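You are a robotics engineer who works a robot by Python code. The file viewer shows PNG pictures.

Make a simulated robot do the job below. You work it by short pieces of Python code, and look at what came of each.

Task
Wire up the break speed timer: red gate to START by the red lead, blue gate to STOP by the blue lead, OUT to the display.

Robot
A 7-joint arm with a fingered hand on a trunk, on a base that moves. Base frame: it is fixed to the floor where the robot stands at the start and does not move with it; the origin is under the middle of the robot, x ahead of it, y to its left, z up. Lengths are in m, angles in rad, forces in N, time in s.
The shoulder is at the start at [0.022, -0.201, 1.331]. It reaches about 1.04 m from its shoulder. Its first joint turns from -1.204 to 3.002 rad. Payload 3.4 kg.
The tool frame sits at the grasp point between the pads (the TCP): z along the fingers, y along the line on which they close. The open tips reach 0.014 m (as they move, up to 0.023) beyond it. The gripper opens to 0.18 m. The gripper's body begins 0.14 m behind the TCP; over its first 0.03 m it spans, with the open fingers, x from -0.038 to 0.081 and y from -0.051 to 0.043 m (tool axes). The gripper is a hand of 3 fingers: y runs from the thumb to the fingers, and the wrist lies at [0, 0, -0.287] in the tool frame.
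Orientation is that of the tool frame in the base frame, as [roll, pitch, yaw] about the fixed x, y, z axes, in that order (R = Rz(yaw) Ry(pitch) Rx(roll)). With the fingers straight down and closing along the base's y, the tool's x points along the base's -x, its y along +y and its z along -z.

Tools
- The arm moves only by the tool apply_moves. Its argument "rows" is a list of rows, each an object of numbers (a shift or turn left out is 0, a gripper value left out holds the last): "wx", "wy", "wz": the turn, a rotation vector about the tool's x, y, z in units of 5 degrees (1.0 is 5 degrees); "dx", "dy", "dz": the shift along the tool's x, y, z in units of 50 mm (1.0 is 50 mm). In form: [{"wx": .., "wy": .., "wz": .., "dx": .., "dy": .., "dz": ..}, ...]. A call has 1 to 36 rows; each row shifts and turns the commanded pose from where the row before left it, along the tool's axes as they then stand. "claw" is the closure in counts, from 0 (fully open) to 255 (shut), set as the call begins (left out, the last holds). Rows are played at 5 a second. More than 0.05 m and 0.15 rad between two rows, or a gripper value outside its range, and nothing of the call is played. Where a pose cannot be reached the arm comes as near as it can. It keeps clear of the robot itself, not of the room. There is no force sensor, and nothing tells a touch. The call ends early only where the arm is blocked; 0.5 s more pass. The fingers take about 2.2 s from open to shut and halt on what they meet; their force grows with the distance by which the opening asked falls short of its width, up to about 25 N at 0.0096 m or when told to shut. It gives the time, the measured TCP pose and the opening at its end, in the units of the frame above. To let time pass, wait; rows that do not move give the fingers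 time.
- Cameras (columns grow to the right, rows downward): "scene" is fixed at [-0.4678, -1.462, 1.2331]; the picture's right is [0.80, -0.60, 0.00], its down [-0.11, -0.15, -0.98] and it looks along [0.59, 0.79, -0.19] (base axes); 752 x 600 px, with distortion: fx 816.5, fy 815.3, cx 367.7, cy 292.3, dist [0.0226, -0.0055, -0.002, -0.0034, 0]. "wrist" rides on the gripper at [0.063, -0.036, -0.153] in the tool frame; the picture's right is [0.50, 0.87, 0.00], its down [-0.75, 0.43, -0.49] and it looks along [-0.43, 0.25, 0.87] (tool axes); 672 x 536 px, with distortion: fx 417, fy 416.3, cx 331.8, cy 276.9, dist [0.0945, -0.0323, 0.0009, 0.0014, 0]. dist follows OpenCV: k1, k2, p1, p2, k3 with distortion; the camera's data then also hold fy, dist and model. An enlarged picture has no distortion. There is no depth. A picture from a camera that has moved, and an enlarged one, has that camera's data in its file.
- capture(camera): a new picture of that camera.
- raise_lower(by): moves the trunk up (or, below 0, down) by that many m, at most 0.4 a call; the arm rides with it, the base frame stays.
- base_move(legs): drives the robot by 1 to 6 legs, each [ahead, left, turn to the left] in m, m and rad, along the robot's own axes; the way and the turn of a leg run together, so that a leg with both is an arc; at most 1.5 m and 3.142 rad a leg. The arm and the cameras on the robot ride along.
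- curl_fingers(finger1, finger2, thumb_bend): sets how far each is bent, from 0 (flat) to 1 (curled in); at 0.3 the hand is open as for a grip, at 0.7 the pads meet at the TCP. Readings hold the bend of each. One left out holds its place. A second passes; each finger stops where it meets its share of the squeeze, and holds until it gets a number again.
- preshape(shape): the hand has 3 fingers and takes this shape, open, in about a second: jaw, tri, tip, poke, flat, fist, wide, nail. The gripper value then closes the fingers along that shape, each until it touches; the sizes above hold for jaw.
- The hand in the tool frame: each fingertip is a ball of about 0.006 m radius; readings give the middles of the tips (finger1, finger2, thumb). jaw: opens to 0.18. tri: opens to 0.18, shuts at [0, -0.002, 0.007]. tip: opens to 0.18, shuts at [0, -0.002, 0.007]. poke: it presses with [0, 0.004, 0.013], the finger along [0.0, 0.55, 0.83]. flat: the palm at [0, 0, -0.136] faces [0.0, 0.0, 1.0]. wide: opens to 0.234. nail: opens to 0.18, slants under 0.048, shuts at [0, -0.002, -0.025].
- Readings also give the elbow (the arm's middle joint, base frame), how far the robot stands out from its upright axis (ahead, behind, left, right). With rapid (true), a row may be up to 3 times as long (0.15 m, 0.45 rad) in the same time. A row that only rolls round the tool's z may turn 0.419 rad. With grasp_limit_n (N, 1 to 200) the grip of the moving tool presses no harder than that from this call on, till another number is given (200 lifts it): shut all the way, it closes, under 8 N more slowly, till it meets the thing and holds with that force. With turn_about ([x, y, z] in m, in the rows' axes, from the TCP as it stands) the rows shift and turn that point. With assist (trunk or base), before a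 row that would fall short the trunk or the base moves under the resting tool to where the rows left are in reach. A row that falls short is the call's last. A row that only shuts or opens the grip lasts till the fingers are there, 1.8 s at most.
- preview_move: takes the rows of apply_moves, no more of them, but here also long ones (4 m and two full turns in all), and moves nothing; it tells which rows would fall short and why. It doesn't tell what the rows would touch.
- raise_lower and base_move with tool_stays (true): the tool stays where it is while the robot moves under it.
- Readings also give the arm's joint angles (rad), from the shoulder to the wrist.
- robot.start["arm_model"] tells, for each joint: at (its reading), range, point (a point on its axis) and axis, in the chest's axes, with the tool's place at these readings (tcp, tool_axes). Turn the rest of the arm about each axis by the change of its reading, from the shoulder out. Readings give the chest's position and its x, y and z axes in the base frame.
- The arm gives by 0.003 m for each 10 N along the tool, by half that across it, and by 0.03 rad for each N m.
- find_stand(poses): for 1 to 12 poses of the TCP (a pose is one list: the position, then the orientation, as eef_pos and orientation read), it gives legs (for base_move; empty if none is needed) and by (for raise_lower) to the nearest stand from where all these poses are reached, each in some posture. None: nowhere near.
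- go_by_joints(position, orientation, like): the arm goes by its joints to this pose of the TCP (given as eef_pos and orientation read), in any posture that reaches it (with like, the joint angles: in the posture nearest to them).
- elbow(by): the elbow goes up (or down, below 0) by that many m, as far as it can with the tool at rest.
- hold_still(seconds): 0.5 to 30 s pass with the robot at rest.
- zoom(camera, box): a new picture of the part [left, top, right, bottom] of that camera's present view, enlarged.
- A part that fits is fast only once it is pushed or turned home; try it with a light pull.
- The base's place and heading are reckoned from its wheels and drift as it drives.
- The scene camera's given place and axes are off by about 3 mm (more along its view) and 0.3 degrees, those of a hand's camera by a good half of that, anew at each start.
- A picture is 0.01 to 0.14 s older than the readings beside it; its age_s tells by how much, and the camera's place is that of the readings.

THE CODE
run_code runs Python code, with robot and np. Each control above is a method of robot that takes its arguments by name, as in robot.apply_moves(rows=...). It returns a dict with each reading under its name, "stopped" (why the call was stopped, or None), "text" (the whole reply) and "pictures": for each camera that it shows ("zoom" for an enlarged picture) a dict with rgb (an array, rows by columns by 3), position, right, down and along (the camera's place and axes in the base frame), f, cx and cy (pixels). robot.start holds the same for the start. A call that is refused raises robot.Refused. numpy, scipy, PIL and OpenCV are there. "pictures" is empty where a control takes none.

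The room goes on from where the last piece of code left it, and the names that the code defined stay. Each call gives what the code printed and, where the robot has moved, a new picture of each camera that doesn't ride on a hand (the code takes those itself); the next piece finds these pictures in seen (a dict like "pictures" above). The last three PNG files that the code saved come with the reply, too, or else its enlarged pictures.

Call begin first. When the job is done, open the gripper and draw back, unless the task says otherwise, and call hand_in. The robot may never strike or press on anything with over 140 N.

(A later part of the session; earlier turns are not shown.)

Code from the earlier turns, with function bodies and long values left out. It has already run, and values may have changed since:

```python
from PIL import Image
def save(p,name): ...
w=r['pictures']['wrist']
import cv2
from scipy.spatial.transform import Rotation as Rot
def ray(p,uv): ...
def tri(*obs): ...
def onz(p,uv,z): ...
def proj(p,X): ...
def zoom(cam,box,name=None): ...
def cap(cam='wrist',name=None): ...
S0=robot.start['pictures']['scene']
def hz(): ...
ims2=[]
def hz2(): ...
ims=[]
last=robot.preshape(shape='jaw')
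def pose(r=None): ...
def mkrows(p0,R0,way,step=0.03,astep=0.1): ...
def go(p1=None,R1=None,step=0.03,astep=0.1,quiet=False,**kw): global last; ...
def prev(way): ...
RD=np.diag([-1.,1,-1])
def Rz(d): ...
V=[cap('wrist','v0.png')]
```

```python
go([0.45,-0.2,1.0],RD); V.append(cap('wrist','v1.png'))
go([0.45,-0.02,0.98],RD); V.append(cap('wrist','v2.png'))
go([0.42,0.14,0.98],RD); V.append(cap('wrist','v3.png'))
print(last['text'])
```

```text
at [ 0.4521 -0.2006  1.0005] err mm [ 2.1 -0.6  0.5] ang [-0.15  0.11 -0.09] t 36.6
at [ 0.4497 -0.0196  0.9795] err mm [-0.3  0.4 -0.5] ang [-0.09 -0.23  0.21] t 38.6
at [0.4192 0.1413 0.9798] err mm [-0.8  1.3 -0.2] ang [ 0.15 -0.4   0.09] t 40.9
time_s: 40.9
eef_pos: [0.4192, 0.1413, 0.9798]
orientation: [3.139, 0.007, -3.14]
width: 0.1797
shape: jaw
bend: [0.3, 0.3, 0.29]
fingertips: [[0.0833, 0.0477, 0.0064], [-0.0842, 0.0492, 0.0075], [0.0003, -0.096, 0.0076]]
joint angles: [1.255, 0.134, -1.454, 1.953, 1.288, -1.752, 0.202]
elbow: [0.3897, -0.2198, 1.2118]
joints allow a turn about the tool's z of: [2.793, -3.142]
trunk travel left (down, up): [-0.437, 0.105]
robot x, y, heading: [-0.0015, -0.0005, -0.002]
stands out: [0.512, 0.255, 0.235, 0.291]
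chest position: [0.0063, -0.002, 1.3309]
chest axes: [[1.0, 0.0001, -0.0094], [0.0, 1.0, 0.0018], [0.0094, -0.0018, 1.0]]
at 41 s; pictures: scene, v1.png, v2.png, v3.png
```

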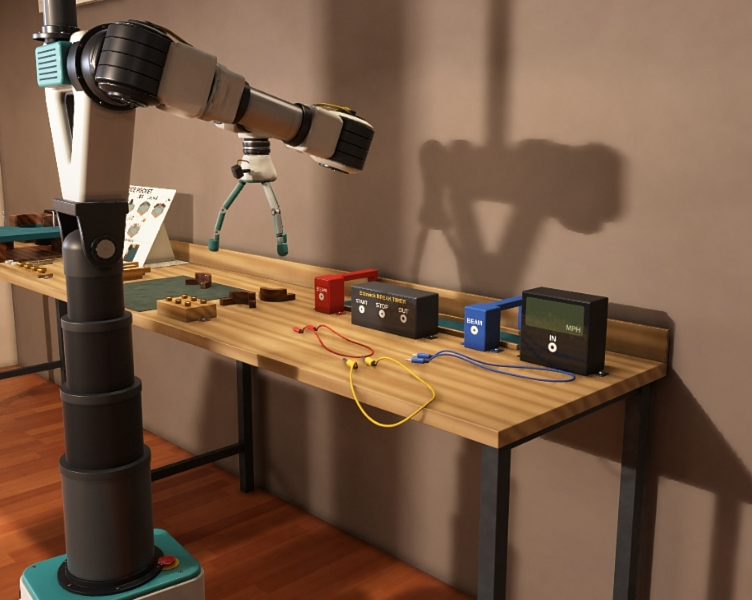

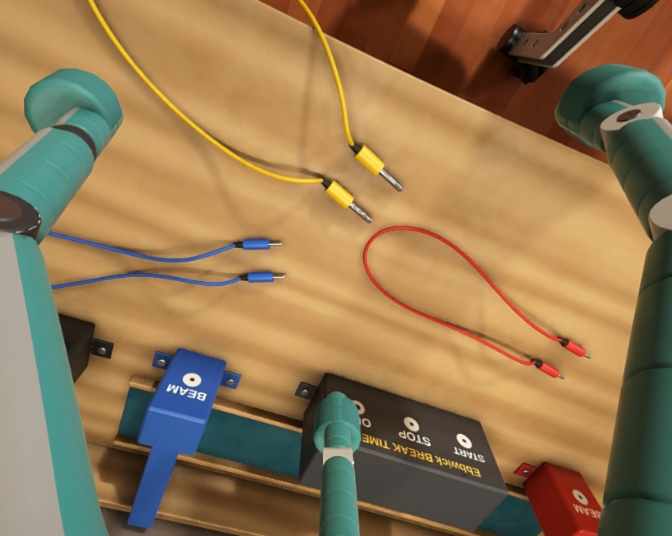

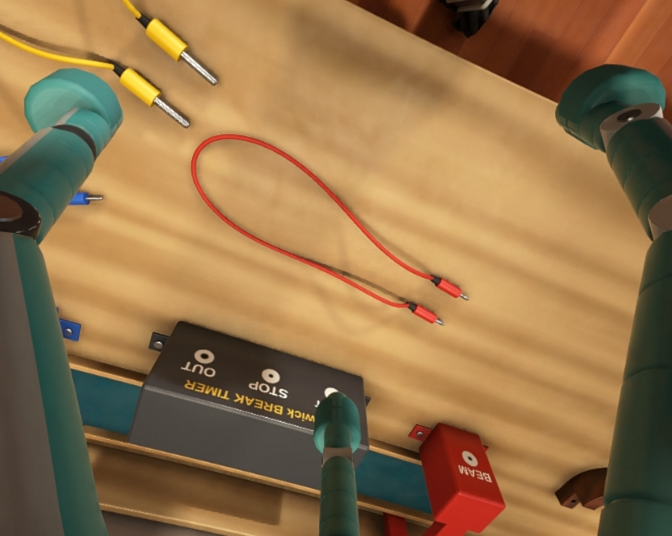

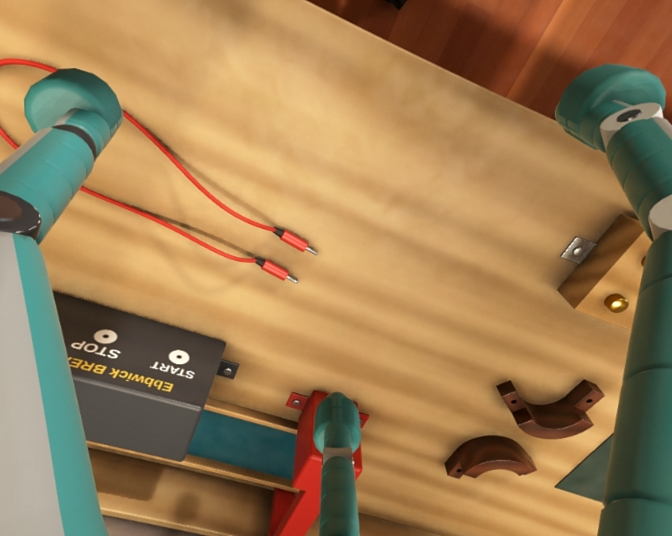

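```python
from scipy import ndimage as ndi
def ring(p,uv,rad=13):
    u,v=int(round(uv[0])),int(round(uv[1]))
    a=p['rgb'][v-rad:v+rad+1,u-rad:u+rad+1].astype(float)
    a=cv2.resize(a,None,fx=4,fy=4,interpolation=cv2.INTER_CUBIC)
    g=a[...,1]
    th=(np.percentile(g,20)+np.percentile(g,93))/2
    m=ndi.binary_fill_holes(g>th)
    m=ndi.binary_opening(m,iterations=max(2,rad//2))
    l,n=ndi.label(m);k=l[l.shape[0]//2,l.shape[1]//2]
    yy,xx=np.nonzero(l==k)
    return (u-rad+(xx.mean()+.5)/4-.5, v-rad+(yy.mean()+.5)/4-.5)
obs={'IN':[(w,(275.5,409.5)),(V[0],(191,342))],
'BLUE':[(w,(390.5,444)),(V[0],(353,391)),(V[1],(192,380))],
'OUT':[(w,(499,463)),(V[0],(498,417)),(V[2],(204,357))],
'STOP':[(w,(535,475)),(V[0],(547,434)),(V[1],(411,424)),(V[2],(270,376)),(V[3],(105,337))],
'START':[(w,(571,486)),(V[0],(594,450)),(V[1],(463,441)),(V[3],(179,357))],
'RED':[(V[1],(580,497)),(V[2],(470,458))]}
SK={}
for k,o in obs.items():
    o2=[(p,ring(p,uv)) for p,uv in o]
    X,res=tri(*o2);SK[k]=X;print(k,X,res)
pts={'b1tip':[(V[0],(445,270)),(V[1],(283,243)),(w,(459,358))],
'b1back':[(V[0],(411,271)),(V[1],(243,245))],
'b2tip':[(V[0],(442,298.5)),(V[1],(286,276)),(V[2],(102,198)),(w,(457,377))],
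'b2back':[(V[0],(409,300)),(V[1],(248,278))],
'y1tip':[(V[0],(566,222)),(V[1],(402,189)),(V[2],(216,82))],
'y2tip':[(V[0],(532,249)),(V[1],(371,221)),(V[2],(187,125))],
'y1back':[(V[0],(535,190)),(V[1],(361,152)),(V[2],(151,26))],
'y2back':[(V[0],(500,221)),(V[1],(331,187)),(V[2],(125,76))],
'r1tip':[(V[1],(590,357)),(V[2],(467,298)),(V[3],(317,253))],
'r1back':[(V[1],(568,344)),(V[2],(440,284)),(V[3],(283,235))],
'r2tip':[(V[1],(563,378)),(V[2],(442,323)),(V[3],(297,281))],
'r2back':[(V[1],(541,365)),(V[2],(416,309)),(V[3],(265,264))],
'screwT':[(V[0],(438,401)),(V[1],(305,390)),(V[2],(158,342))]}
P={}
for k,o in pts.items():
    X,res=tri(*o);P[k]=X;print(k,X,res)
for k in ['b1','b2','y1','y2','r1','r2']:
    d=P[k+'tip']-P[k+'back'];print(k,np.linalg.norm(d),np.degrees(np.arctan2(d[1],d[0])))
d=SK['START']-SK['OUT'];print(np.degrees(np.arctan2(d[1],d[0]))-90)
d=SK['RED']-SK['BLUE'];print(np.degrees(np.arctan2(d[1],d[0]))-90)
zoom('wrist',[230,200,342,290],'a.png');
```

```text
IN [ 0.7764 -0.4037  0.8047] [0.0008, 0.0008]
BLUE [ 0.7499 -0.2055  0.8046] [0.0009, 0.0012, 0.0004]
OUT [ 0.6952 -0.027   0.8061] [0.0017, 0.0009, 0.0008]
STOP [0.686  0.043  0.8057] [0.0017, 0.0011, 0.0008, 0.0011, 0.0004]
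START [0.6767 0.1124 0.8054] [0.0015, 0.0015, 0.0005, 0.0005]
RED [0.68   0.2964 0.8079] [0.0006, 0.0006]
b1tip [ 0.572  -0.1881  0.7624] [0.0014, 0.0009, 0.0006]
b1back [ 0.5911 -0.2232  0.7685] [0.0004, 0.0004]
b2tip [ 0.6034 -0.1693  0.7665] [0.0011, 0.0011, 0.0013, 0.0014]
b2back [ 0.6241 -0.2028  0.7685] [0.0006, 0.0006]
y1tip [ 0.4636 -0.1177  0.7681] [0.0008, 0.0014, 0.0007]
y2tip [ 0.5045 -0.1261  0.7695] [0.0006, 0.0013, 0.0012]
y1back [ 0.4533 -0.1704  0.7706] [0.0009, 0.0017, 0.0009]
y2back [ 0.495  -0.1777  0.7702] [0.0011, 0.0021, 0.0011]
r1tip [0.5226 0.1836 0.7666] [0.0009, 0.0012, 0.0005]
r1back [0.5204 0.1459 0.771 ] [0.0014, 0.0014, 0.0001]
r2tip [0.5615 0.1816 0.766 ] [0.0007, 0.0011, 0.0005]
r2back [0.5591 0.145  0.7681] [0.0008, 0.001, 0.0002]
screwT [ 0.7394 -0.0738  0.7656] [0.0014, 0.0019, 0.0007]
b1 0.04040556534926224 118.51678574642995
b2 0.039415488494707995 121.76669569666203
y1 0.05379733869862847 78.95961627253855
y2 0.052506895110279304 79.63738198396283
r1 0.03797677822780981 86.64569070356801
r2 0.036778697157671666 86.23354038611681
7.566605547450322
7.92457702224192
at 41 s; pictures: a.png
```

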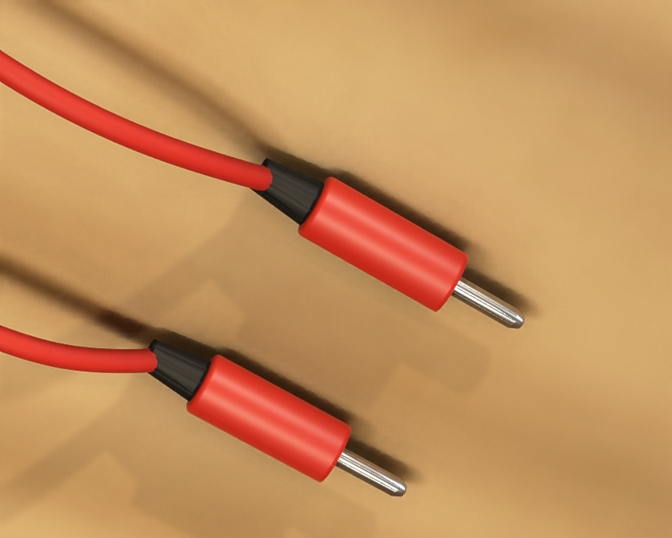

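```python
def grip_R(az_tool,heading,tilt,roll=0):
    # tool orientation such that tool azimuth az_tool points along world heading, hand leaning back by tilt
    a=np.radians(az_tool);f_t=np.array([np.cos(a),np.sin(a),0]);z_t=np.array([0,0,1.]);s_t=np.cross(z_t,f_t)
    h=np.radians(heading);t=np.radians(tilt)
    u=np.array([np.cos(h),np.sin(h),0]);up=np.array([0,0,1.])
    f=u*np.cos(t)+up*np.sin(t);z=-up*np.cos(t)+u*np.sin(t);s=np.cross(z,f)
    R=np.column_stack([f,s,z])@np.column_stack([f_t,s_t,z_t]).T
    return Rot.from_rotvec(u*np.radians(roll)).as_matrix()@R
def pl(p,R): return [float(x) for x in p]+[float(x) for x in Rot.from_matrix(R).as_euler('xyz')]
for az,t in [(-30,8),(90,35),(210,35)]:
    ps=[pl([0.52,0.15,0.775],grip_R(az,86,t)),pl([0.66,0.293,0.81],grip_R(az,7.7,t)),pl([0.655,0.11,0.81],grip_R(az,7.7,t))]
    print(az,robot.find_stand(poses=ps)['text'])
```

```text
-30 legs: [[0.15, 0.15, 0.0]]
by: 0.0
90 legs: [[0.075, 0.075, 0.0]]
by: -0.1
210 legs: [[0.075, 0.075, 0.0]]
by: -0.1
at 41 s; pictures: scene
```

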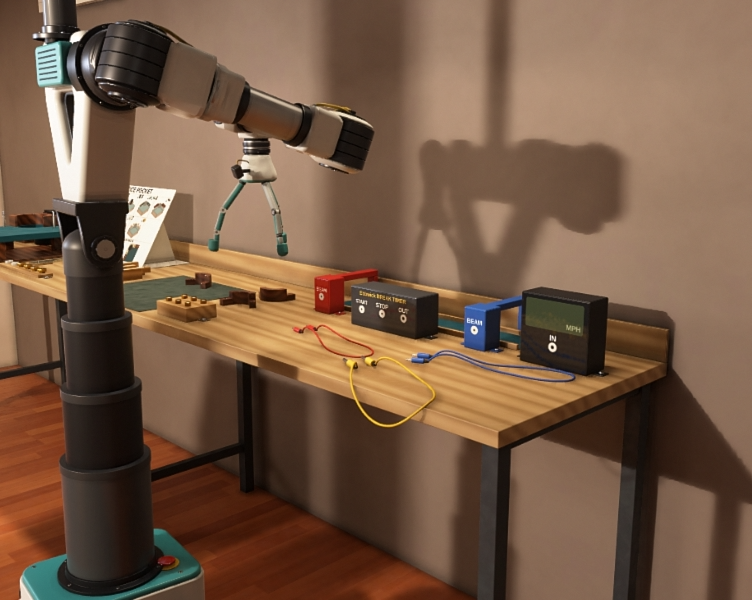

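```python
last=robot.base_move(legs=[[0.04,0.24,0.0]],tool_stays=True);print(last['stopped'])
last=robot.raise_lower(by=-0.08,tool_stays=True);print(last['text'])
for az,t in [(-30,8),(90,35),(210,35)]:
    print('==',az)
    prev([([0.5,0.15,0.9],grip_R(az,86,t)),([0.52,0.15,0.775],grip_R(az,86,t)),([0.62,0.293,0.81],grip_R(az,7.7,t)),([0.66,0.293,0.81],grip_R(az,7.7,t)),([0.655,0.11,0.81],grip_R(az,7.7,t))])
```

```text
None
time_s: 48.1
eef_pos: [0.4203, 0.1423, 0.9807]
orientation: [3.137, 0.007, -3.139]
width: 0.1797
shape: jaw
bend: [0.3, 0.3, 0.29]
fingertips: [[0.0833, 0.0477, 0.0064], [-0.0842, 0.0492, 0.0075], [0.0003, -0.096, 0.0076]]
joint angles: [1.347, 0.78, -1.253, 2.503, 1.562, -1.799, 0.119]
elbow: [0.3595, -0.2069, 1.1908]
trunk travel left (down, up): [-0.358, 0.184]
robot x, y, heading: [0.0413, 0.2393, 0.002]
stands out: [0.471, 0.267, 0.251, 0.532]
chest position: [0.0539, 0.235, 1.2525]
chest axes: [[0.9994, 0.0016, -0.0337], [-0.0014, 1.0, 0.0039], [0.0337, -0.0039, 0.9994]]
== -30
every row is in reach
fingertips at the last pose, as now bent (base frame): [[0.714, 0.033, 0.809], [0.56, 0.096, 0.789], [0.692, 0.198, 0.808]]
== 90
every row is in reach
fingertips at the last pose, as now bent (base frame): [[0.687, 0.197, 0.831], [0.71, 0.032, 0.832], [0.581, 0.099, 0.747]]
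== 210
would fall short: row 1, 2, 3, 4 (row 1: joint 4 at its end (1 is at the shoulder); short by 0.023 m and 0.436 rad; another posture of the arm reaches the last pose; with assist the robot looks for a place from which the rows are in reach)
fingertips at the last pose, as now bent (base frame): [[0.581, 0.099, 0.748], [0.687, 0.199, 0.831], [0.709, 0.033, 0.83]]
at 48 s; pictures: scene
```

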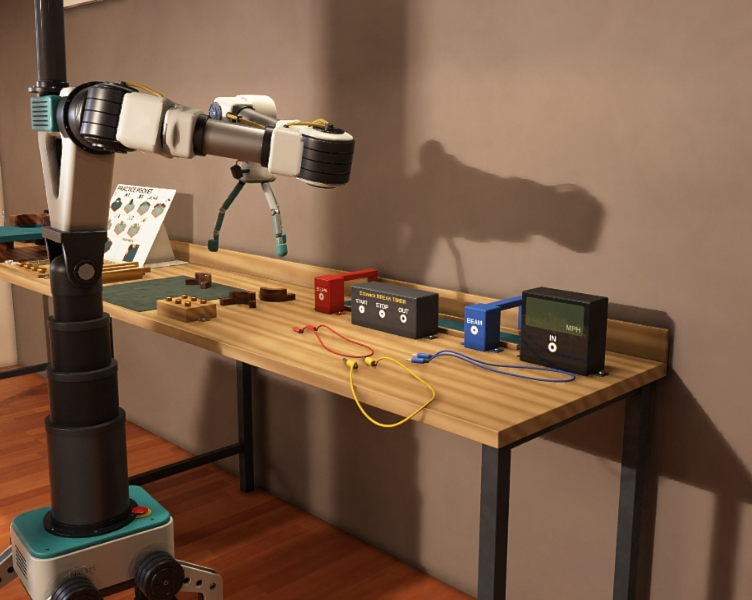

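```python
last=robot.curl_fingers(thumb_bend=0.7)
last=robot.curl_fingers(thumb_bend=1.0)
last=robot.curl_fingers(finger1=0.62,finger2=0.62,thumb_bend=1.0)
last=robot.curl_fingers(finger1=0.63,finger2=0.63,thumb_bend=1.0)
print(last['bend'],last['fingertips'])
Rg=grip_R(90,86,35)
go([0.47,0.2,0.88],Rg)
go([0.47,0.2,0.80],Rg)
def tips(r=None):
    r=r or last
    p,R=pose(r);return p+np.array(r['fingertips'])@R.T
print(tips(),last['joint angles'])
cap('wrist','b.png')
def szoom(X,half=62,name=None):
    u,v=proj(S0,X);return zoom('scene',[u-half,v-half*0.8,u+half,v+half*0.8],name)
szoom([0.47,0.2,0.8],name='a.png');
```

```text
[0.63, 0.63, 1.0] [[0.0194, 0.0107, 0.008], [-0.0185, 0.0109, 0.0082], [-0.0001, 0.0541, -0.0385]]
at [0.4691 0.2007 0.8799] err mm [-0.9  0.7 -0.1] ang [-0.02  0.    0.13] t 55.7
at [0.4707 0.2003 0.8002] err mm [0.7 0.3 0.2] ang [ 0.23  0.21 -0.16] t 56.9
[[0.4523 0.215  0.7999]
 [0.4901 0.2126 0.7997]
 [0.473  0.2221 0.8633]] [0.78, 0.965, -1.265, 2.232, 1.183, -0.956, -0.358]
at 57 s; pictures: scene, b.png, a.png
```

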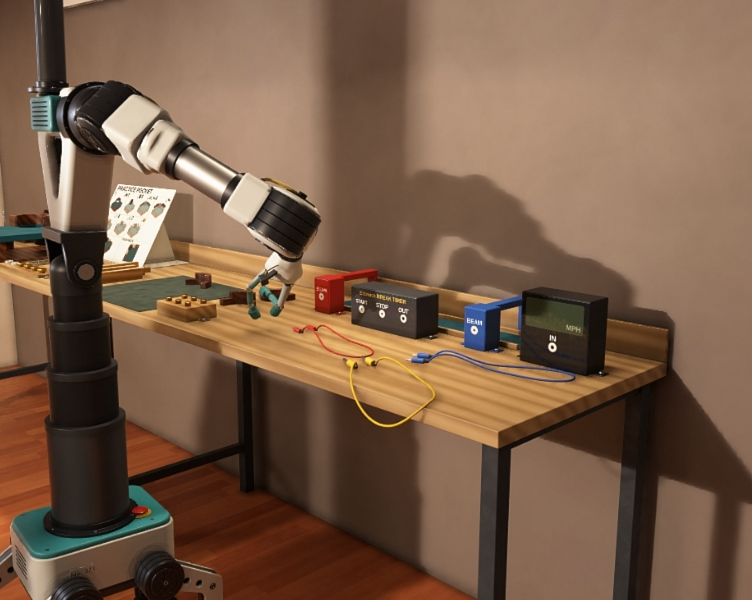

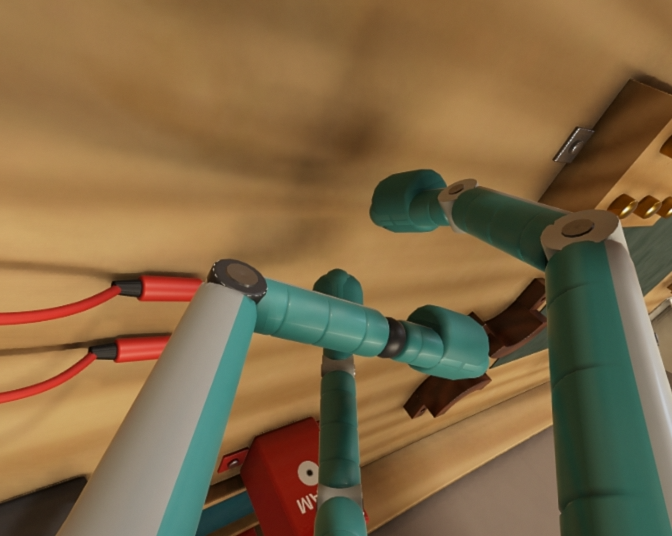

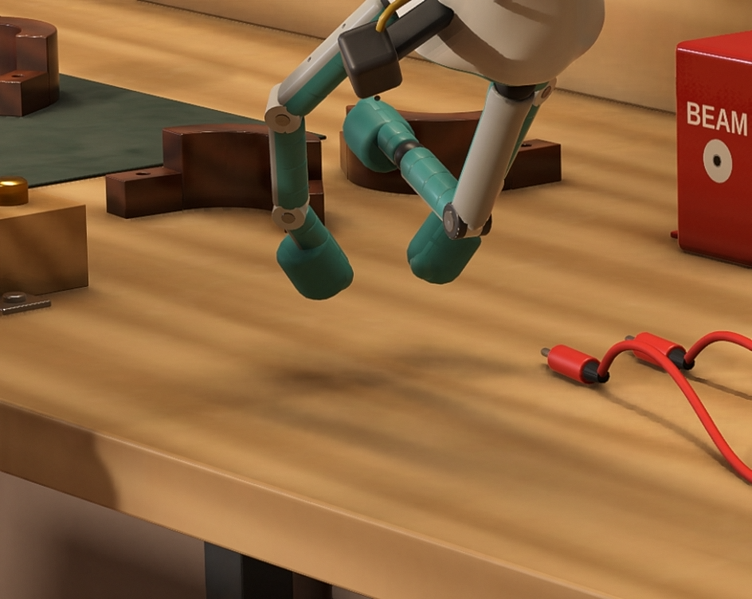

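```python
def rel(dw,rv=(0,0,0),n=1,**kw):
    # relative move in world axes, no feedback
    global last
    p0,R0=pose()
    R1=Rot.from_rotvec(np.radians(rv)).as_matrix()@R0
    dw=np.array(dw,float)
    rows=mkrows(p0,R0,[(p0+dw,R1)],max(np.linalg.norm(dw)/n,1e-4)*1.0001,max(np.linalg.norm(np.radians(rv))/n,1e-4)*1.0001)
    last=robot.apply_moves(rows=rows,**kw)
    if last['stopped']: print('STOPPED',last['stopped'])
    return last
go([0.47,0.2,0.786],Rg,step=0.007)
for i in range(7):
    rel([0,0,-0.002])
    print(i,last['eef_pos'],last['orientation'],last['fingertips'][:2],tips()[:2,2])
cap('wrist','b.png');szoom([0.47,0.2,0.79],name='a.png');
```

```text
at [0.4699 0.1992 0.7869] err mm [-0.1 -0.8  0.9] ang [-0.14 -0.1  -0.22] t 58.2
0 [0.4694, 0.1991, 0.7859] [2.533, 0.002, 3.068] [[0.0194, 0.0107, 0.008], [-0.0185, 0.0109, 0.0082]] [0.7854 0.7854]
1 [0.4708, 0.1989, 0.7818] [2.533, 0.002, 3.068] [[0.0194, 0.0107, 0.008], [-0.0185, 0.0109, 0.0082]] [0.7813 0.7813]
2 [0.4701, 0.201, 0.7822] [2.533, 0.002, 3.068] [[0.0194, 0.0107, 0.008], [-0.0185, 0.0109, 0.0082]] [0.7817 0.7817]
3 [0.4708, 0.2005, 0.7791] [2.533, 0.002, 3.068] [[0.0194, 0.0107, 0.008], [-0.0185, 0.0109, 0.0082]] [0.7786 0.7786]
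4 [0.47, 0.2001, 0.7772] [2.533, 0.002, 3.068] [[0.0194, 0.0107, 0.008], [-0.0185, 0.0109, 0.0082]] [0.7767 0.7767]
5 [0.4705, 0.1998, 0.7746] [2.533, 0.002, 3.068] [[0.0194, 0.0107, 0.008], [-0.0185, 0.0109, 0.0082]] [0.7741 0.7741]
6 [0.4705, 0.1999, 0.7726] [2.533, 0.002, 3.068] [[0.0194, 0.0107, 0.008], [-0.0185, 0.0109, 0.0082]] [0.7721 0.7721]
at 62 s; pictures: scene, b.png, a.png
```

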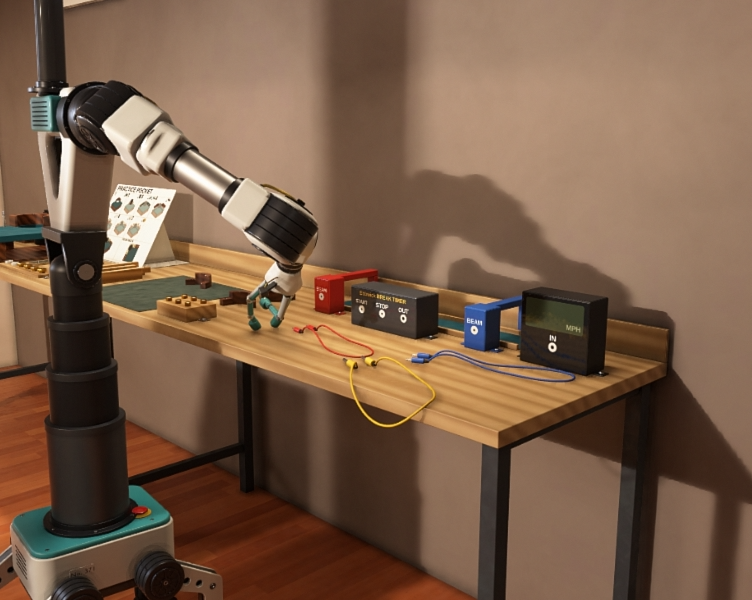

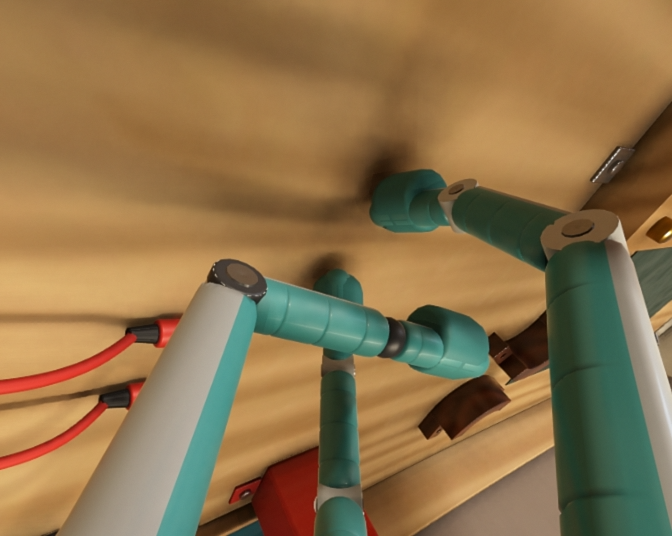

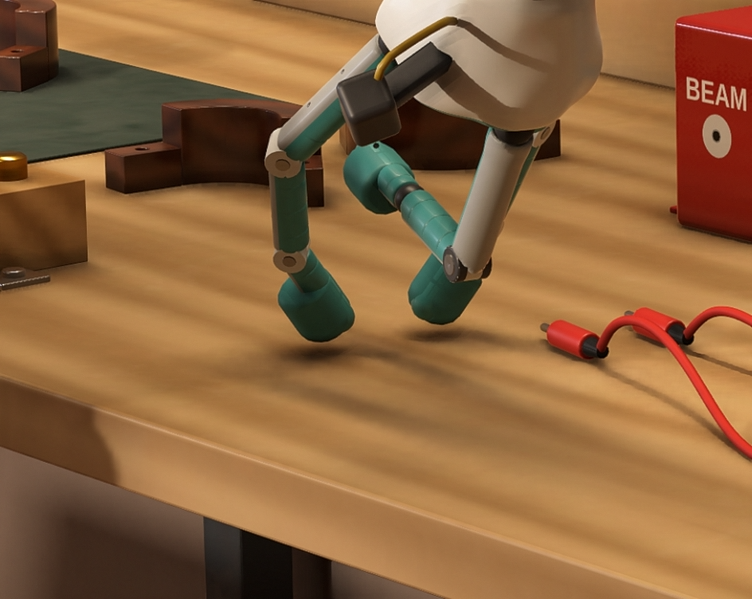

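```python
def gray(p): return cv2.cvtColor(p['rgb'],cv2.COLOR_RGB2GRAY).astype(np.float32)
def track(a,b,uv,h=18):
    u,v=int(uv[0]),int(uv[1])
    t=a[v-h:v+h,u-h:u+h];s=b[max(v-h-25,0):v+h+25,max(u-h-25,0):u+h+25]
    m=cv2.matchTemplate(s,t,cv2.TM_CCOEFF_NORMED);y,x=np.unravel_index(m.argmax(),m.shape)
    def sp(l,c,r): return 0.5*(l-r)/(l-2*c+r)
    try: dx=sp(m[y,x-1],m[y,x],m[y,x+1]);dy=sp(m[y-1,x],m[y,x],m[y+1,x])
    except: dx=dy=0
    return np.array([x+dx+max(u-h-25,0)-(u-h),y+dy+max(v-h-25,0)-(v-h)])
g0=gray(cap());ims=[]
for i in range(6):
    rel([0,0,-0.0015])
    g=gray(cap())
    print(i,last['eef_pos'],last['orientation'],last['fingertips'][:2],track(g0,g,(135,338)),track(g0,g,(405,195),30),track(g0,g,(338,290)))
    ims.append(szoom([0.47,0.2,0.79])['rgb'][230:400,250:500])
Image.fromarray(cv2.resize(np.vstack([np.hstack(ims[:3]),np.hstack(ims[3:])]),None,fx=2,fy=2)).save('a.png')
```

```text
0 [0.4697, 0.2002, 0.7713] [2.533, 0.002, 3.068] [[0.0194, 0.0107, 0.008], [-0.0185, 0.0109, 0.0082]] [0.488  5.3403] [ 0.2693 -0.1235] [ 0.0677 -0.0194]
1 [0.4708, 0.2003, 0.77] [2.533, 0.002, 3.068] [[0.0194, 0.0107, 0.008], [-0.0185, 0.0109, 0.0082]] [2.2734 7.12  ] [ 0.4475 -0.1705] [ 0.1031 -0.02  ]
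2 [0.4714, 0.1994, 0.7679] [2.533, 0.002, 3.068] [[0.0194, 0.0107, 0.008], [-0.0185, 0.0109, 0.0082]] [2.642  8.2079] [ 0.9417 -0.1416] [ 0.1688 -0.0283]
3 [0.4718, 0.1995, 0.7683] [2.533, 0.002, 3.068] [[0.0194, 0.0107, 0.008], [-0.0185, 0.0109, 0.0082]] [3.6795 9.6497] [ 1.2572 -0.1282] [ 0.1817 -0.0241]
4 [0.4715, 0.1997, 0.768] [2.533, 0.002, 3.068] [[0.0194, 0.0107, 0.008], [-0.0185, 0.0109, 0.0082]] [ 3.8514 10.9679] [1.4956 0.3478] [ 0.2478 -0.0232]
5 [0.4706, 0.1997, 0.7686] [2.527, 0.006, 3.068] [[0.0194, 0.0107, 0.008], [-0.0194, 0.0111, 0.0066]] [ 3.2332 12.3812] [1.9775 0.4436] [ 0.1168 -0.0449]
at 65 s; pictures: scene, a.png
```

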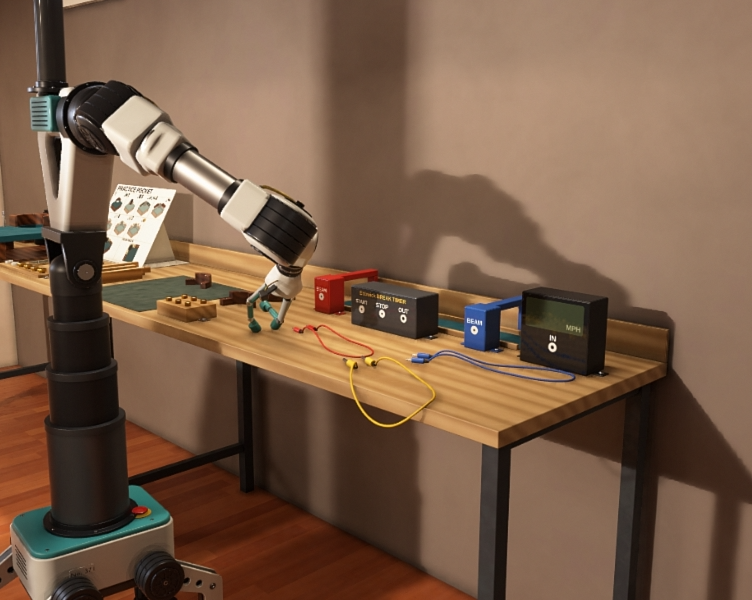

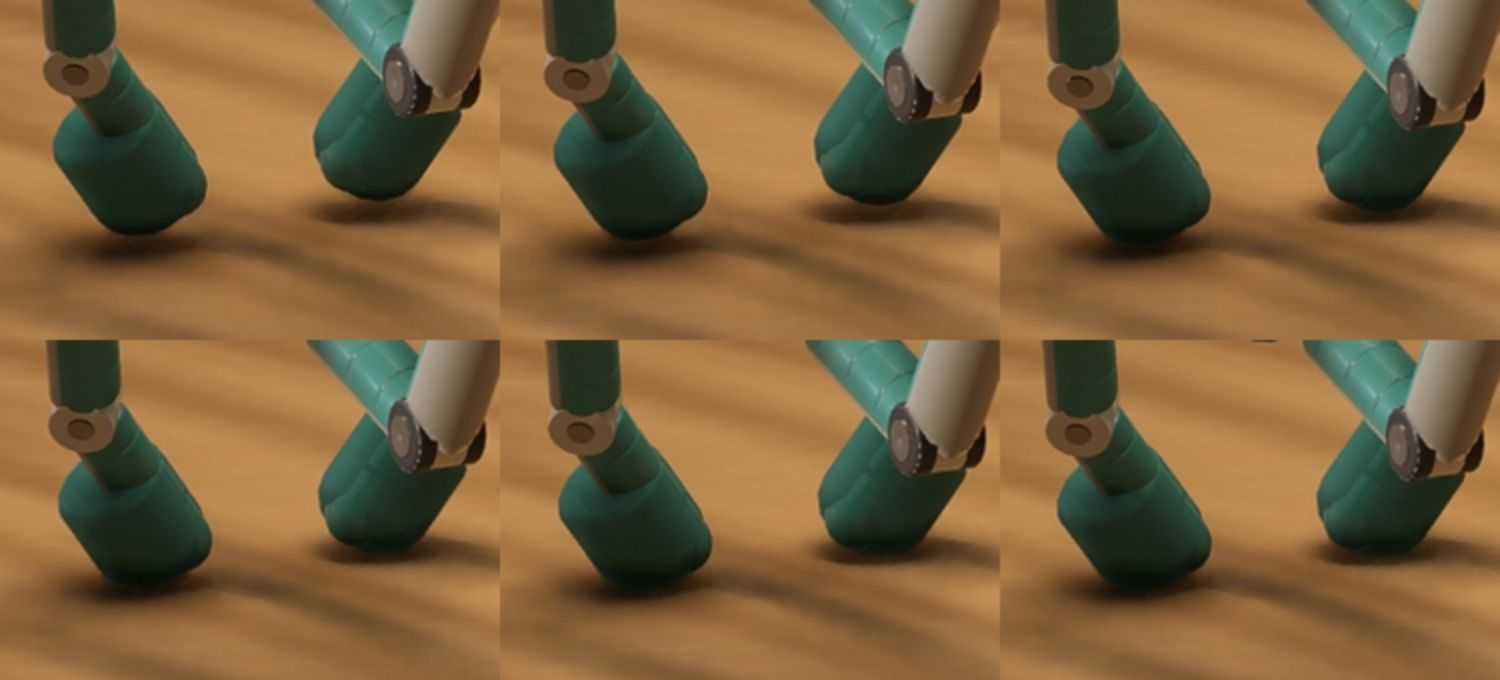

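```python
rel([0,0,0.02],n=2);print(last['eef_pos'],last['orientation'])
for i in range(3):
    rel([0,0,0.01]);print(last['eef_pos'],last['orientation'])
g0=gray(cap())
for d in [(0,0,0.001),(0,0,0.001),(0,0,0.001),(0,0,-0.001),(0,0,-0.001),(0,0,-0.001),(0.001,0,0),(0.001,0,0),(-0.001,0,0),(-0.001,0,0)]:
    rel(d);g=gray(cap());print(d,last['eef_pos'],last['orientation'],track(g0,g,(125,265),22))
cap('wrist','b.png');
```

```text
[0.4697, 0.2017, 0.7831] [2.533, 0.004, 3.066]
[0.4697, 0.2015, 0.7937] [2.533, 0.004, 3.068]
[0.4692, 0.2008, 0.8025] [2.533, 0.004, 3.066]
[0.4703, 0.2005, 0.8121] [2.533, 0.004, 3.066]
(0, 0, 0.001) [0.4709, 0.1997, 0.8143] [2.533, 0.004, 3.068] [-1.3821 -4.613 ]
(0, 0, 0.001) [0.4703, 0.2003, 0.8152] [2.533, 0.004, 3.068] [-3.107  -4.9237]
(0, 0, 0.001) [0.4706, 0.1992, 0.8166] [2.533, 0.004, 3.068] [-2.4606 -6.6813]
(0, 0, -0.001) [0.4696, 0.1993, 0.8164] [2.533, 0.004, 3.068] [-2.3298 -4.879 ]
(0, 0, -0.001) [0.4706, 0.2, 0.8148] [2.533, 0.004, 3.068] [-3.634  -2.5651]
(0, 0, -0.001) [0.4697, 0.2001, 0.8139] [2.533, 0.004, 3.068] [-2.5481 -2.9335]
(0.001, 0, 0) [0.4696, 0.2, 0.8136] [2.533, 0.004, 3.068] [-2.1978 -2.179 ]
(0.001, 0, 0) [0.4725, 0.2007, 0.8126] [2.533, 0.004, 3.068] [-1.1237 -4.1675]
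(-0.001, 0, 0) [0.4726, 0.2006, 0.8128] [2.533, 0.004, 3.068] [-0.9489 -4.9588]
(-0.001, 0, 0) [0.4686, 0.2007, 0.8122] [2.533, 0.004, 3.068] [-2.5409 -0.1692]
at 74 s; pictures: scene, b.png
```

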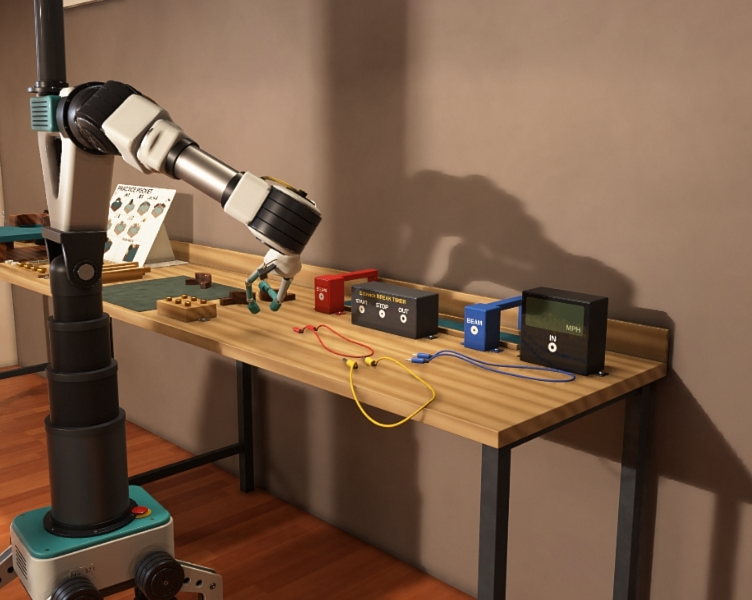

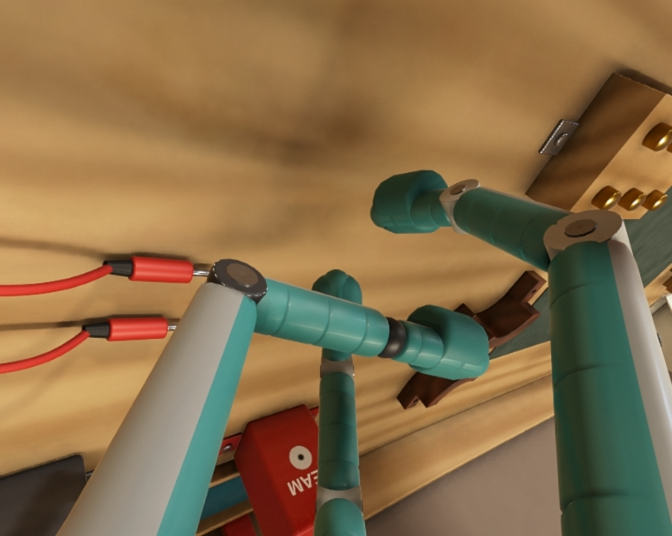

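```python
CMD=[np.array([0.4701,0.2003,0.8133]),Rg.copy()]
RES=[]
def mv(p1=None,R1=None,step=0.03,astep=0.1,quiet=False,via=None,**kw):
    global last
    p0,R0=CMD
    R1=R0 if R1 is None else R1
    p1=p0 if p1 is None else np.array(p1,float)
    rows=mkrows(p0,R0,(via or [])+[(p1,R1)],step,astep)
    ok=True
    for i in range(0,len(rows),36):
        last=robot.apply_moves(rows=rows[i:i+36],**kw)
        if last['stopped']: print('STOPPED',last['stopped']);ok=False;break
    p,R=pose()
    if ok: CMD[:]=[p1.copy(),R1.copy()]
    else: CMD[:]=[p,R]
    e=(p-p1)*1000;a=np.degrees(Rot.from_matrix(R@R1.T).as_rotvec());RES.append(np.r_[e,a])
    if not quiet: print('at',p,'err',np.round(e,1),'ang',np.round(a,2),'t',last['time_s'])
    return ok
def dmv(d,**kw): return mv(CMD[0]+np.array(d,float),**kw)
PIN=np.array([0,0.0065,0.007])
def at_pinch(X,R): return np.array(X,float)-R@PIN
def hv(h): return np.array([np.cos(np.radians(h)),np.sin(np.radians(h)),0])
ZT=0.758
wp=cap()
for uv in [(132,268),(192,272),(109,328),(167,329)]: print(onz(wp,uv,ZT+0.0052))
last=robot.curl_fingers(finger1=0.64,finger2=0.64)
mv(at_pinch([0.56,0.15,0.815],Rg),Rg)
wa=cap('wrist','a.png')
mv(at_pinch([0.56,0.15,0.792],Rg),Rg)
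wb=cap('wrist','b.png'); print(last['fingertips'])
```

```text
[0.5277 0.1489 0.7632]
[0.5291 0.1767 0.7632]
[0.5662 0.1468 0.7632]
[0.5698 0.1752 0.7632]
at [0.5599 0.1396 0.8168] err [ 0.6 -1.1 -0.2] ang [-0.08 -0.11 -0.22] t 76.0
at [0.5596 0.139  0.7947] err [ 0.3 -1.7  0.7] ang [-0.08 -0.05 -0.27] t 76.7
[[0.017, 0.0094, 0.0072], [-0.0174, 0.0101, 0.0074], [-0.0005, 0.0543, -0.0389]]
at 77 s; pictures: scene, a.png, b.png
```

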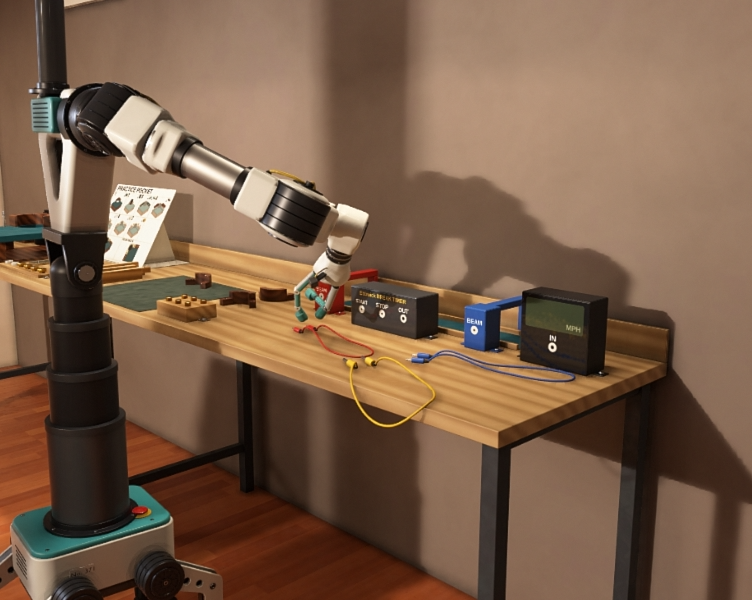

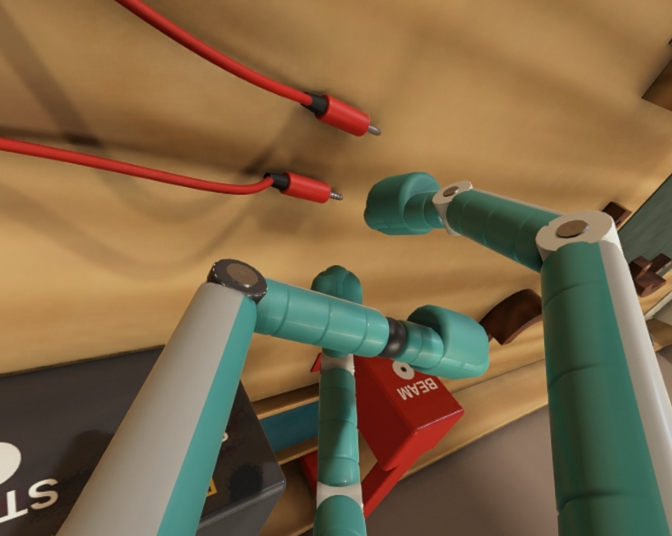

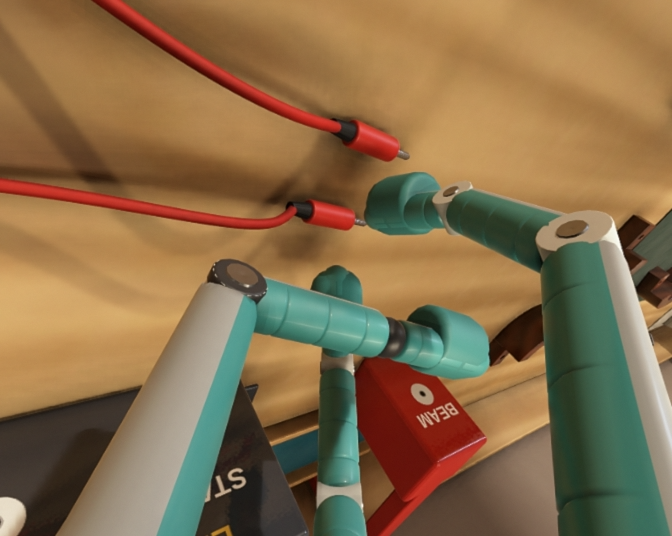

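```python
from scipy.optimize import least_squares
from scipy.spatial import ConvexHull
def projN(p,X):
    X=np.asarray(X,float)-p['position']
    z=X@p['along'];x=X@p['right']/z;y=X@p['down']/z
    d=p.get('dist',None)
    if d is not None:
        r2=x*x+y*y;k=1+d[0]*r2+d[1]*r2*r2+d[4]*r2**3
        x,y=x*k+2*d[2]*x*y+d[3]*(r2+2*x*x), y*k+d[2]*(r2+2*y*y)+2*d[3]*x*y
    return np.stack([p['f']*x+p['cx'],p.get('fy',p['f'])*y+p['cy']],-1)
def axv(h,e):
    h,e=np.radians(h),np.radians(e);return np.array([np.cos(h)*np.cos(e),np.sin(h)*np.cos(e),np.sin(e)])
def circ(c,a,r,n=48):
    s=np.cross(a,[0,0,1.]);
    if np.linalg.norm(s)<1e-6: s=np.array([1.,0,0])
    s/=np.linalg.norm(s);t=np.cross(a,s);th=np.linspace(0,2*np.pi,n,endpoint=False)
    return c+r*(np.outer(np.cos(th),s)+np.outer(np.sin(th),t))
def hull(p,c,a,L,D,bev=0.0006):
    pts=np.vstack([circ(c+a*(L/2-bev),a,D/2),circ(c-a*(L/2-bev),a,D/2),circ(c+a*L/2,a,D/2-bev),circ(c-a*L/2,a,D/2-bev)])
    return ConvexHull(projN(p,pts))
def cmask(rgb,col):
    a=cv2.GaussianBlur(rgb,(0,0),1.0).astype(float)+1;R,G,B=a[...,0],a[...,1],a[...,2]
    if col=='red': return (G/R<0.47)&(R>70)|((B/G>0.82)&(G/R<0.72)&(R>150))
    if col=='blue': return (B/R>1.25)&(B/G>1.15)&(B>45)
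    if col=='yellow': return (B/G<0.42)&(G/R>0.68)&(R>110)|((G/R>0.84)&(B/G<0.62)&(R>200))
def contour(p,col,c0,a0,L,D):
    m=cmask(p['rgb'],col)
    dpx=p['f']*D/((c0-p['position'])@p['along'])
    k=max(3,int(dpx*0.5)|1)
    m=ndi.binary_fill_holes(m)
    mo=cv2.morphologyEx(m.astype(np.uint8),cv2.MORPH_OPEN,cv2.getStructuringElement(cv2.MORPH_ELLIPSE,(k,k)))
    l,n=ndi.label(mo);uv=projN(p,c0)
    cm=np.array(ndi.center_of_mass(mo,l,range(1,n+1)))[:,::-1]
    i=np.argmin(np.linalg.norm(cm-uv,axis=1))+1
    mm=(cv2.dilate((l==i).astype(np.uint8),np.ones((3,3),np.uint8),iterations=max(1,k//6))>0)&m
    cs,_=cv2.findContours(mm.astype(np.uint8),cv2.RETR_EXTERNAL,cv2.CHAIN_APPROX_NONE)
    c=max(cs,key=len)[:,0,:].astype(float)
    # drop boundary next to dark or teal things or same colour
    a=cv2.GaussianBlur(p['rgb'],(0,0),1.0).astype(float)
    bad=((a[...,1]>a[...,0]*1.15)&(a[...,1]>a[...,2]*0.9))|((a.max(-1)<70)&(a[...,0]<a[...,2]*1.5))
    bad=(cv2.dilate(bad.astype(np.uint8),np.ones((3,3),np.uint8),iterations=max(2,int(dpx/30)))>0)|(cv2.dilate((m&~mm).astype(np.uint8),np.ones((3,3),np.uint8),iterations=2)>0)
    bad[:2]=bad[-2:]=True;bad[:,:2]=bad[:,-2:]=True
    return c[~bad[c[:,1].astype(int),c[:,0].astype(int)]]
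def sres(p,cpts,c,a,L,D):
    H=hull(p,c,a,L,D);return (cpts@H.equations[:,:2].T+H.equations[:,2]).max(1)+0.5
def overlay(p,c,a,dims,cpts=None):
    L,D,PL,PD=dims
    im=p['rgb'].copy()
    for H in [hull(p,c,a,L,D),hull(p,c+a*(L/2+PL/2),a,PL,PD)]:
        cv2.polylines(im,[np.round(H.points[H.vertices]*16).astype(np.int32)],True,(255,255,255),1,cv2.LINE_AA,4)
    if cpts is not None:
        for q in cpts[::3]: im[int(q[1]),int(q[0])]=(0,255,0)
    return im
def wzoom(X,half=56,name=None):
    p=cap();u,v=proj(p,X);u=np.clip(u,half,672-half);v=np.clip(v,half*0.8,536-half*0.8)
    return zoom('wrist',[u-half,v-half*0.8,u+half,v+half*0.8],name)
c0=np.array([0.568,0.161,0.763])
zs=[wzoom(c0)]
ss=szoom([0.55,0.16,0.775])
mv(at_pinch([0.56,0.19,0.815],Rg),Rg); zs.append(wzoom(c0))
mv(at_pinch([0.56,0.12,0.815],Rg),Rg); zs.append(wzoom(c0))
cp=[contour(z,'red',c0,hv(85),0.025,0.0104) for z in zs]
def f(x): return np.concatenate([sres(z,c,x[:3],axv(x[3],x[4]),x[5],x[6]) for z,c in zip(zs,cp)])
s=least_squares(f,np.r_[c0,85,0,0.026,0.0104],x_scale=[.001]*3+[1,1,.001,.001],loss='soft_l1');print(s.x,np.median(abs(s.fun)))
x=s.x
Image.fromarray(np.hstack([overlay(z,x[:3],axv(x[3],x[4]),(x[5],x[6],0.014,0.004),c) for z,c in zip(zs,cp)])).save('a.png')
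```

```text
at [0.5588 0.1803 0.817 ] err [-0.5 -0.4 -0. ] ang [-0.26 -0.15 -0.27] t 77.5
at [0.5608 0.1102 0.8175] err [ 1.5 -0.5  0.5] ang [ 0.03 -0.17 -0.22] t 78.7
[  0.5624   0.1585   0.7698  80.915  -15.1091   0.0245   0.011 ] 6.280845720373009
at 79 s; pictures: scene
```

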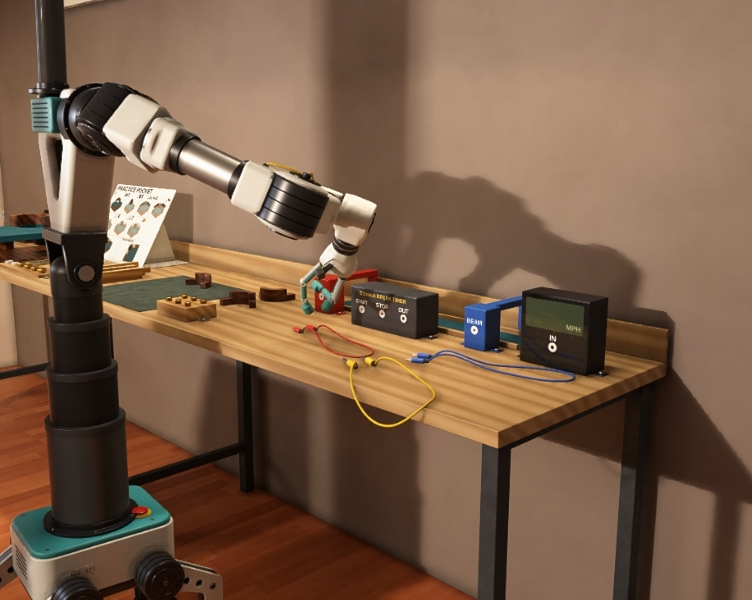

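View /workdir/runs/start0/a.png

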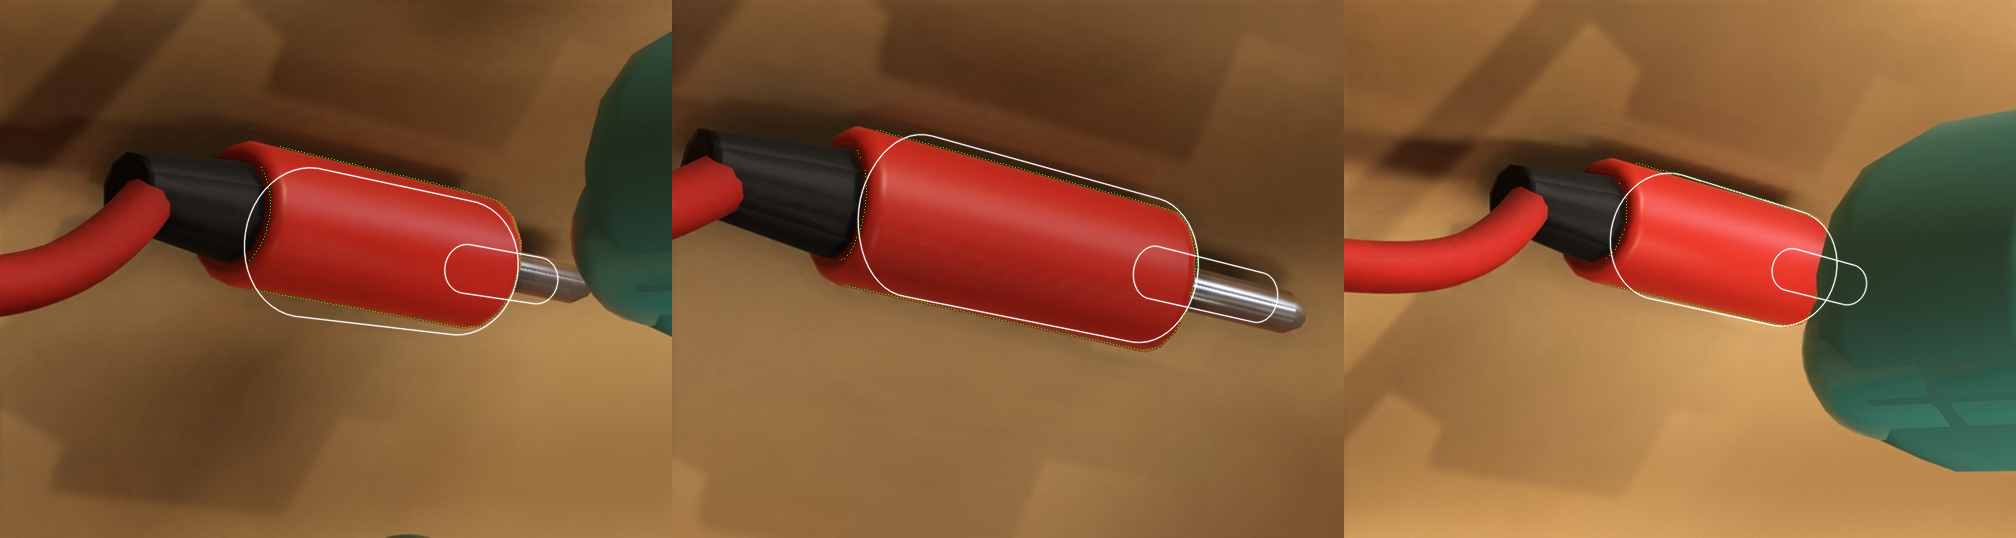

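```python
def edgepts(p,col,dpx):
    m=cmask(p['rgb'],col);m=ndi.binary_opening(m,iterations=2);m=ndi.binary_closing(m,iterations=2)
    m=ndi.binary_fill_holes(m)
    cs,_=cv2.findContours(m.astype(np.uint8),cv2.RETR_EXTERNAL,cv2.CHAIN_APPROX_NONE)
    c=np.vstack([k[:,0,:] for k in cs]).astype(float)
    a=cv2.GaussianBlur(p['rgb'],(0,0),1.0).astype(float)
    teal=ndi.binary_opening((a[...,1]>a[...,0]*1.15)&(a[...,1]>a[...,2]*0.9),iterations=1)
    dark=ndi.binary_opening((a.max(-1)<80)&(a.max(-1)-a.min(-1)<14),iterations=3)
    bad=ndi.binary_dilation(teal,iterations=5)|ndi.binary_dilation(dark,iterations=max(3,int(dpx/9)))
    bad[:4]=bad[-4:]=True;bad[:,:4]=bad[:,-4:]=True
    return c[~bad[c[:,1].astype(int),c[:,0].astype(int)]]
ep=[edgepts(z,'red',140) for z in zs]
x=np.r_[0.563,0.157,0.768,85,0.027,0.011,np.zeros(9)]
def cen(x,i): return x[:3]+x[6+3*i:9+3*i]
for tol in [45,25,10,5]:
    cp=[e[abs(sres(z,e,cen(x,i),hv(x[3]),x[4],x[5]))<tol] for i,(z,e) in enumerate(zip(zs,ep))]
    def f(x): return np.concatenate([sres(z,c,cen(x,i),hv(x[3]),x[4],x[5]) for i,(z,c) in enumerate(zip(zs,cp))]+[x[6:]/0.0007*4])
    s=least_squares(f,x,x_scale=[.001]*3+[1,.001,.001]+[.001]*9,loss='soft_l1');x=s.x;print(x,np.median(abs(s.fun)))
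Image.fromarray(np.hstack([overlay(z,cen(x,i),hv(x[3]),(x[4],x[5],0.014,0.004),c) for i,(z,c) in enumerate(zip(zs,cp))])).save('a2.png')
```

```text
[ 0.5637  0.1582  0.7664 87.536   0.0265  0.011  -0.0004  0.0007 -0.0004
  0.0004 -0.0002  0.0006 -0.     -0.     -0.    ] 0.33826627943577137
[ 0.5632  0.1574  0.7674 87.5298  0.0262  0.0109 -0.0005  0.0006 -0.0004
  0.0002 -0.0002  0.001   0.     -0.     -0.    ] 0.33825712525330687
[ 0.5632  0.1574  0.7674 87.5298  0.0262  0.0109 -0.0005  0.0006 -0.0004
  0.0002 -0.0002  0.001   0.     -0.     -0.    ] 0.3382571203767384
[ 0.5632  0.1574  0.7674 87.5299  0.0262  0.0109 -0.0004  0.0006 -0.0004
  0.0002 -0.0002  0.001   0.     -0.     -0.    ] 0.3355411102013477
at 79 s; pictures: none, as the robot has not moved
```

```python
DIM={'red':(0.026,0.011,0.015,0.004),'blue':(0.026,0.011,0.015,0.004)}
ZT=0.7615
def fitplug(z,col,c0,h0,e0=0,flat=True,tols=(60,30,12,5),prior=None):
    L,D=DIM[col][:2]
    dpx=z['f']*D/((c0-z['position'])@z['along'])
    e=edgepts(z,col,dpx);x=np.r_[c0,h0,e0]
    for tol in tols:
        c=e[abs(sres(z,e,x[:3],axv(x[3],x[4]),L,D))<tol*dpx/140]
        def f(x):
            r=[sres(z,c,x[:3],axv(x[3],x[4]),L,D)]
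            if flat: r.append([x[4]*10]*20)
            if prior: r.append(prior(x))
            return np.concatenate(r)
        s=least_squares(f,x,x_scale=[.001]*3+[1,1],loss='soft_l1');x=s.x
    return x,c,float(np.median(abs(s.fun)))
Rg=grip_R(90,87.5,42)
C=np.array([0.5632,0.1574,0.767])
G=C-hv(87.5)*0.003
mv(at_pinch(G+[0,0,0.03],Rg),Rg)
mv(at_pinch(G+[0,0,0.008],Rg),Rg,step=0.008)
z=wzoom(C,70);x,c,r=fitplug(z,'red',C,87.5);print(x,r)
p,R=pose();print('plug in tool',R.T@(x[:3]-p),'tips',tips()[:2],last['fingertips'])
Image.fromarray(overlay(z,x[:3],axv(x[3],x[4]),DIM['red'],c)).save('a.png')
cap('wrist','b.png');szoom(C+[0,0,0.02],name='c.png');
```

```text
at [0.5633 0.1429 0.7986] err [ 0.6 -2.   0.7] ang [ 0.15 -0.01 -0.23] t 79.7
at [0.5628 0.1436 0.7776] err [ 0.1 -1.3  1.7] ang [ 0.15 -0.01 -0.23] t 80.7
[ 0.5639  0.1572  0.7684 87.1285 -0.0142] 0.4309470204287038
plug in tool [-0.0004  0.004   0.016 ] tips [[0.5464 0.1562 0.7786]
 [0.5808 0.1552 0.7789]] [[0.017, 0.0094, 0.0072], [-0.0174, 0.0101, 0.0074], [-0.0005, 0.0543, -0.0389]]
at 81 s; pictures: scene, a.png, b.png, c.png
```

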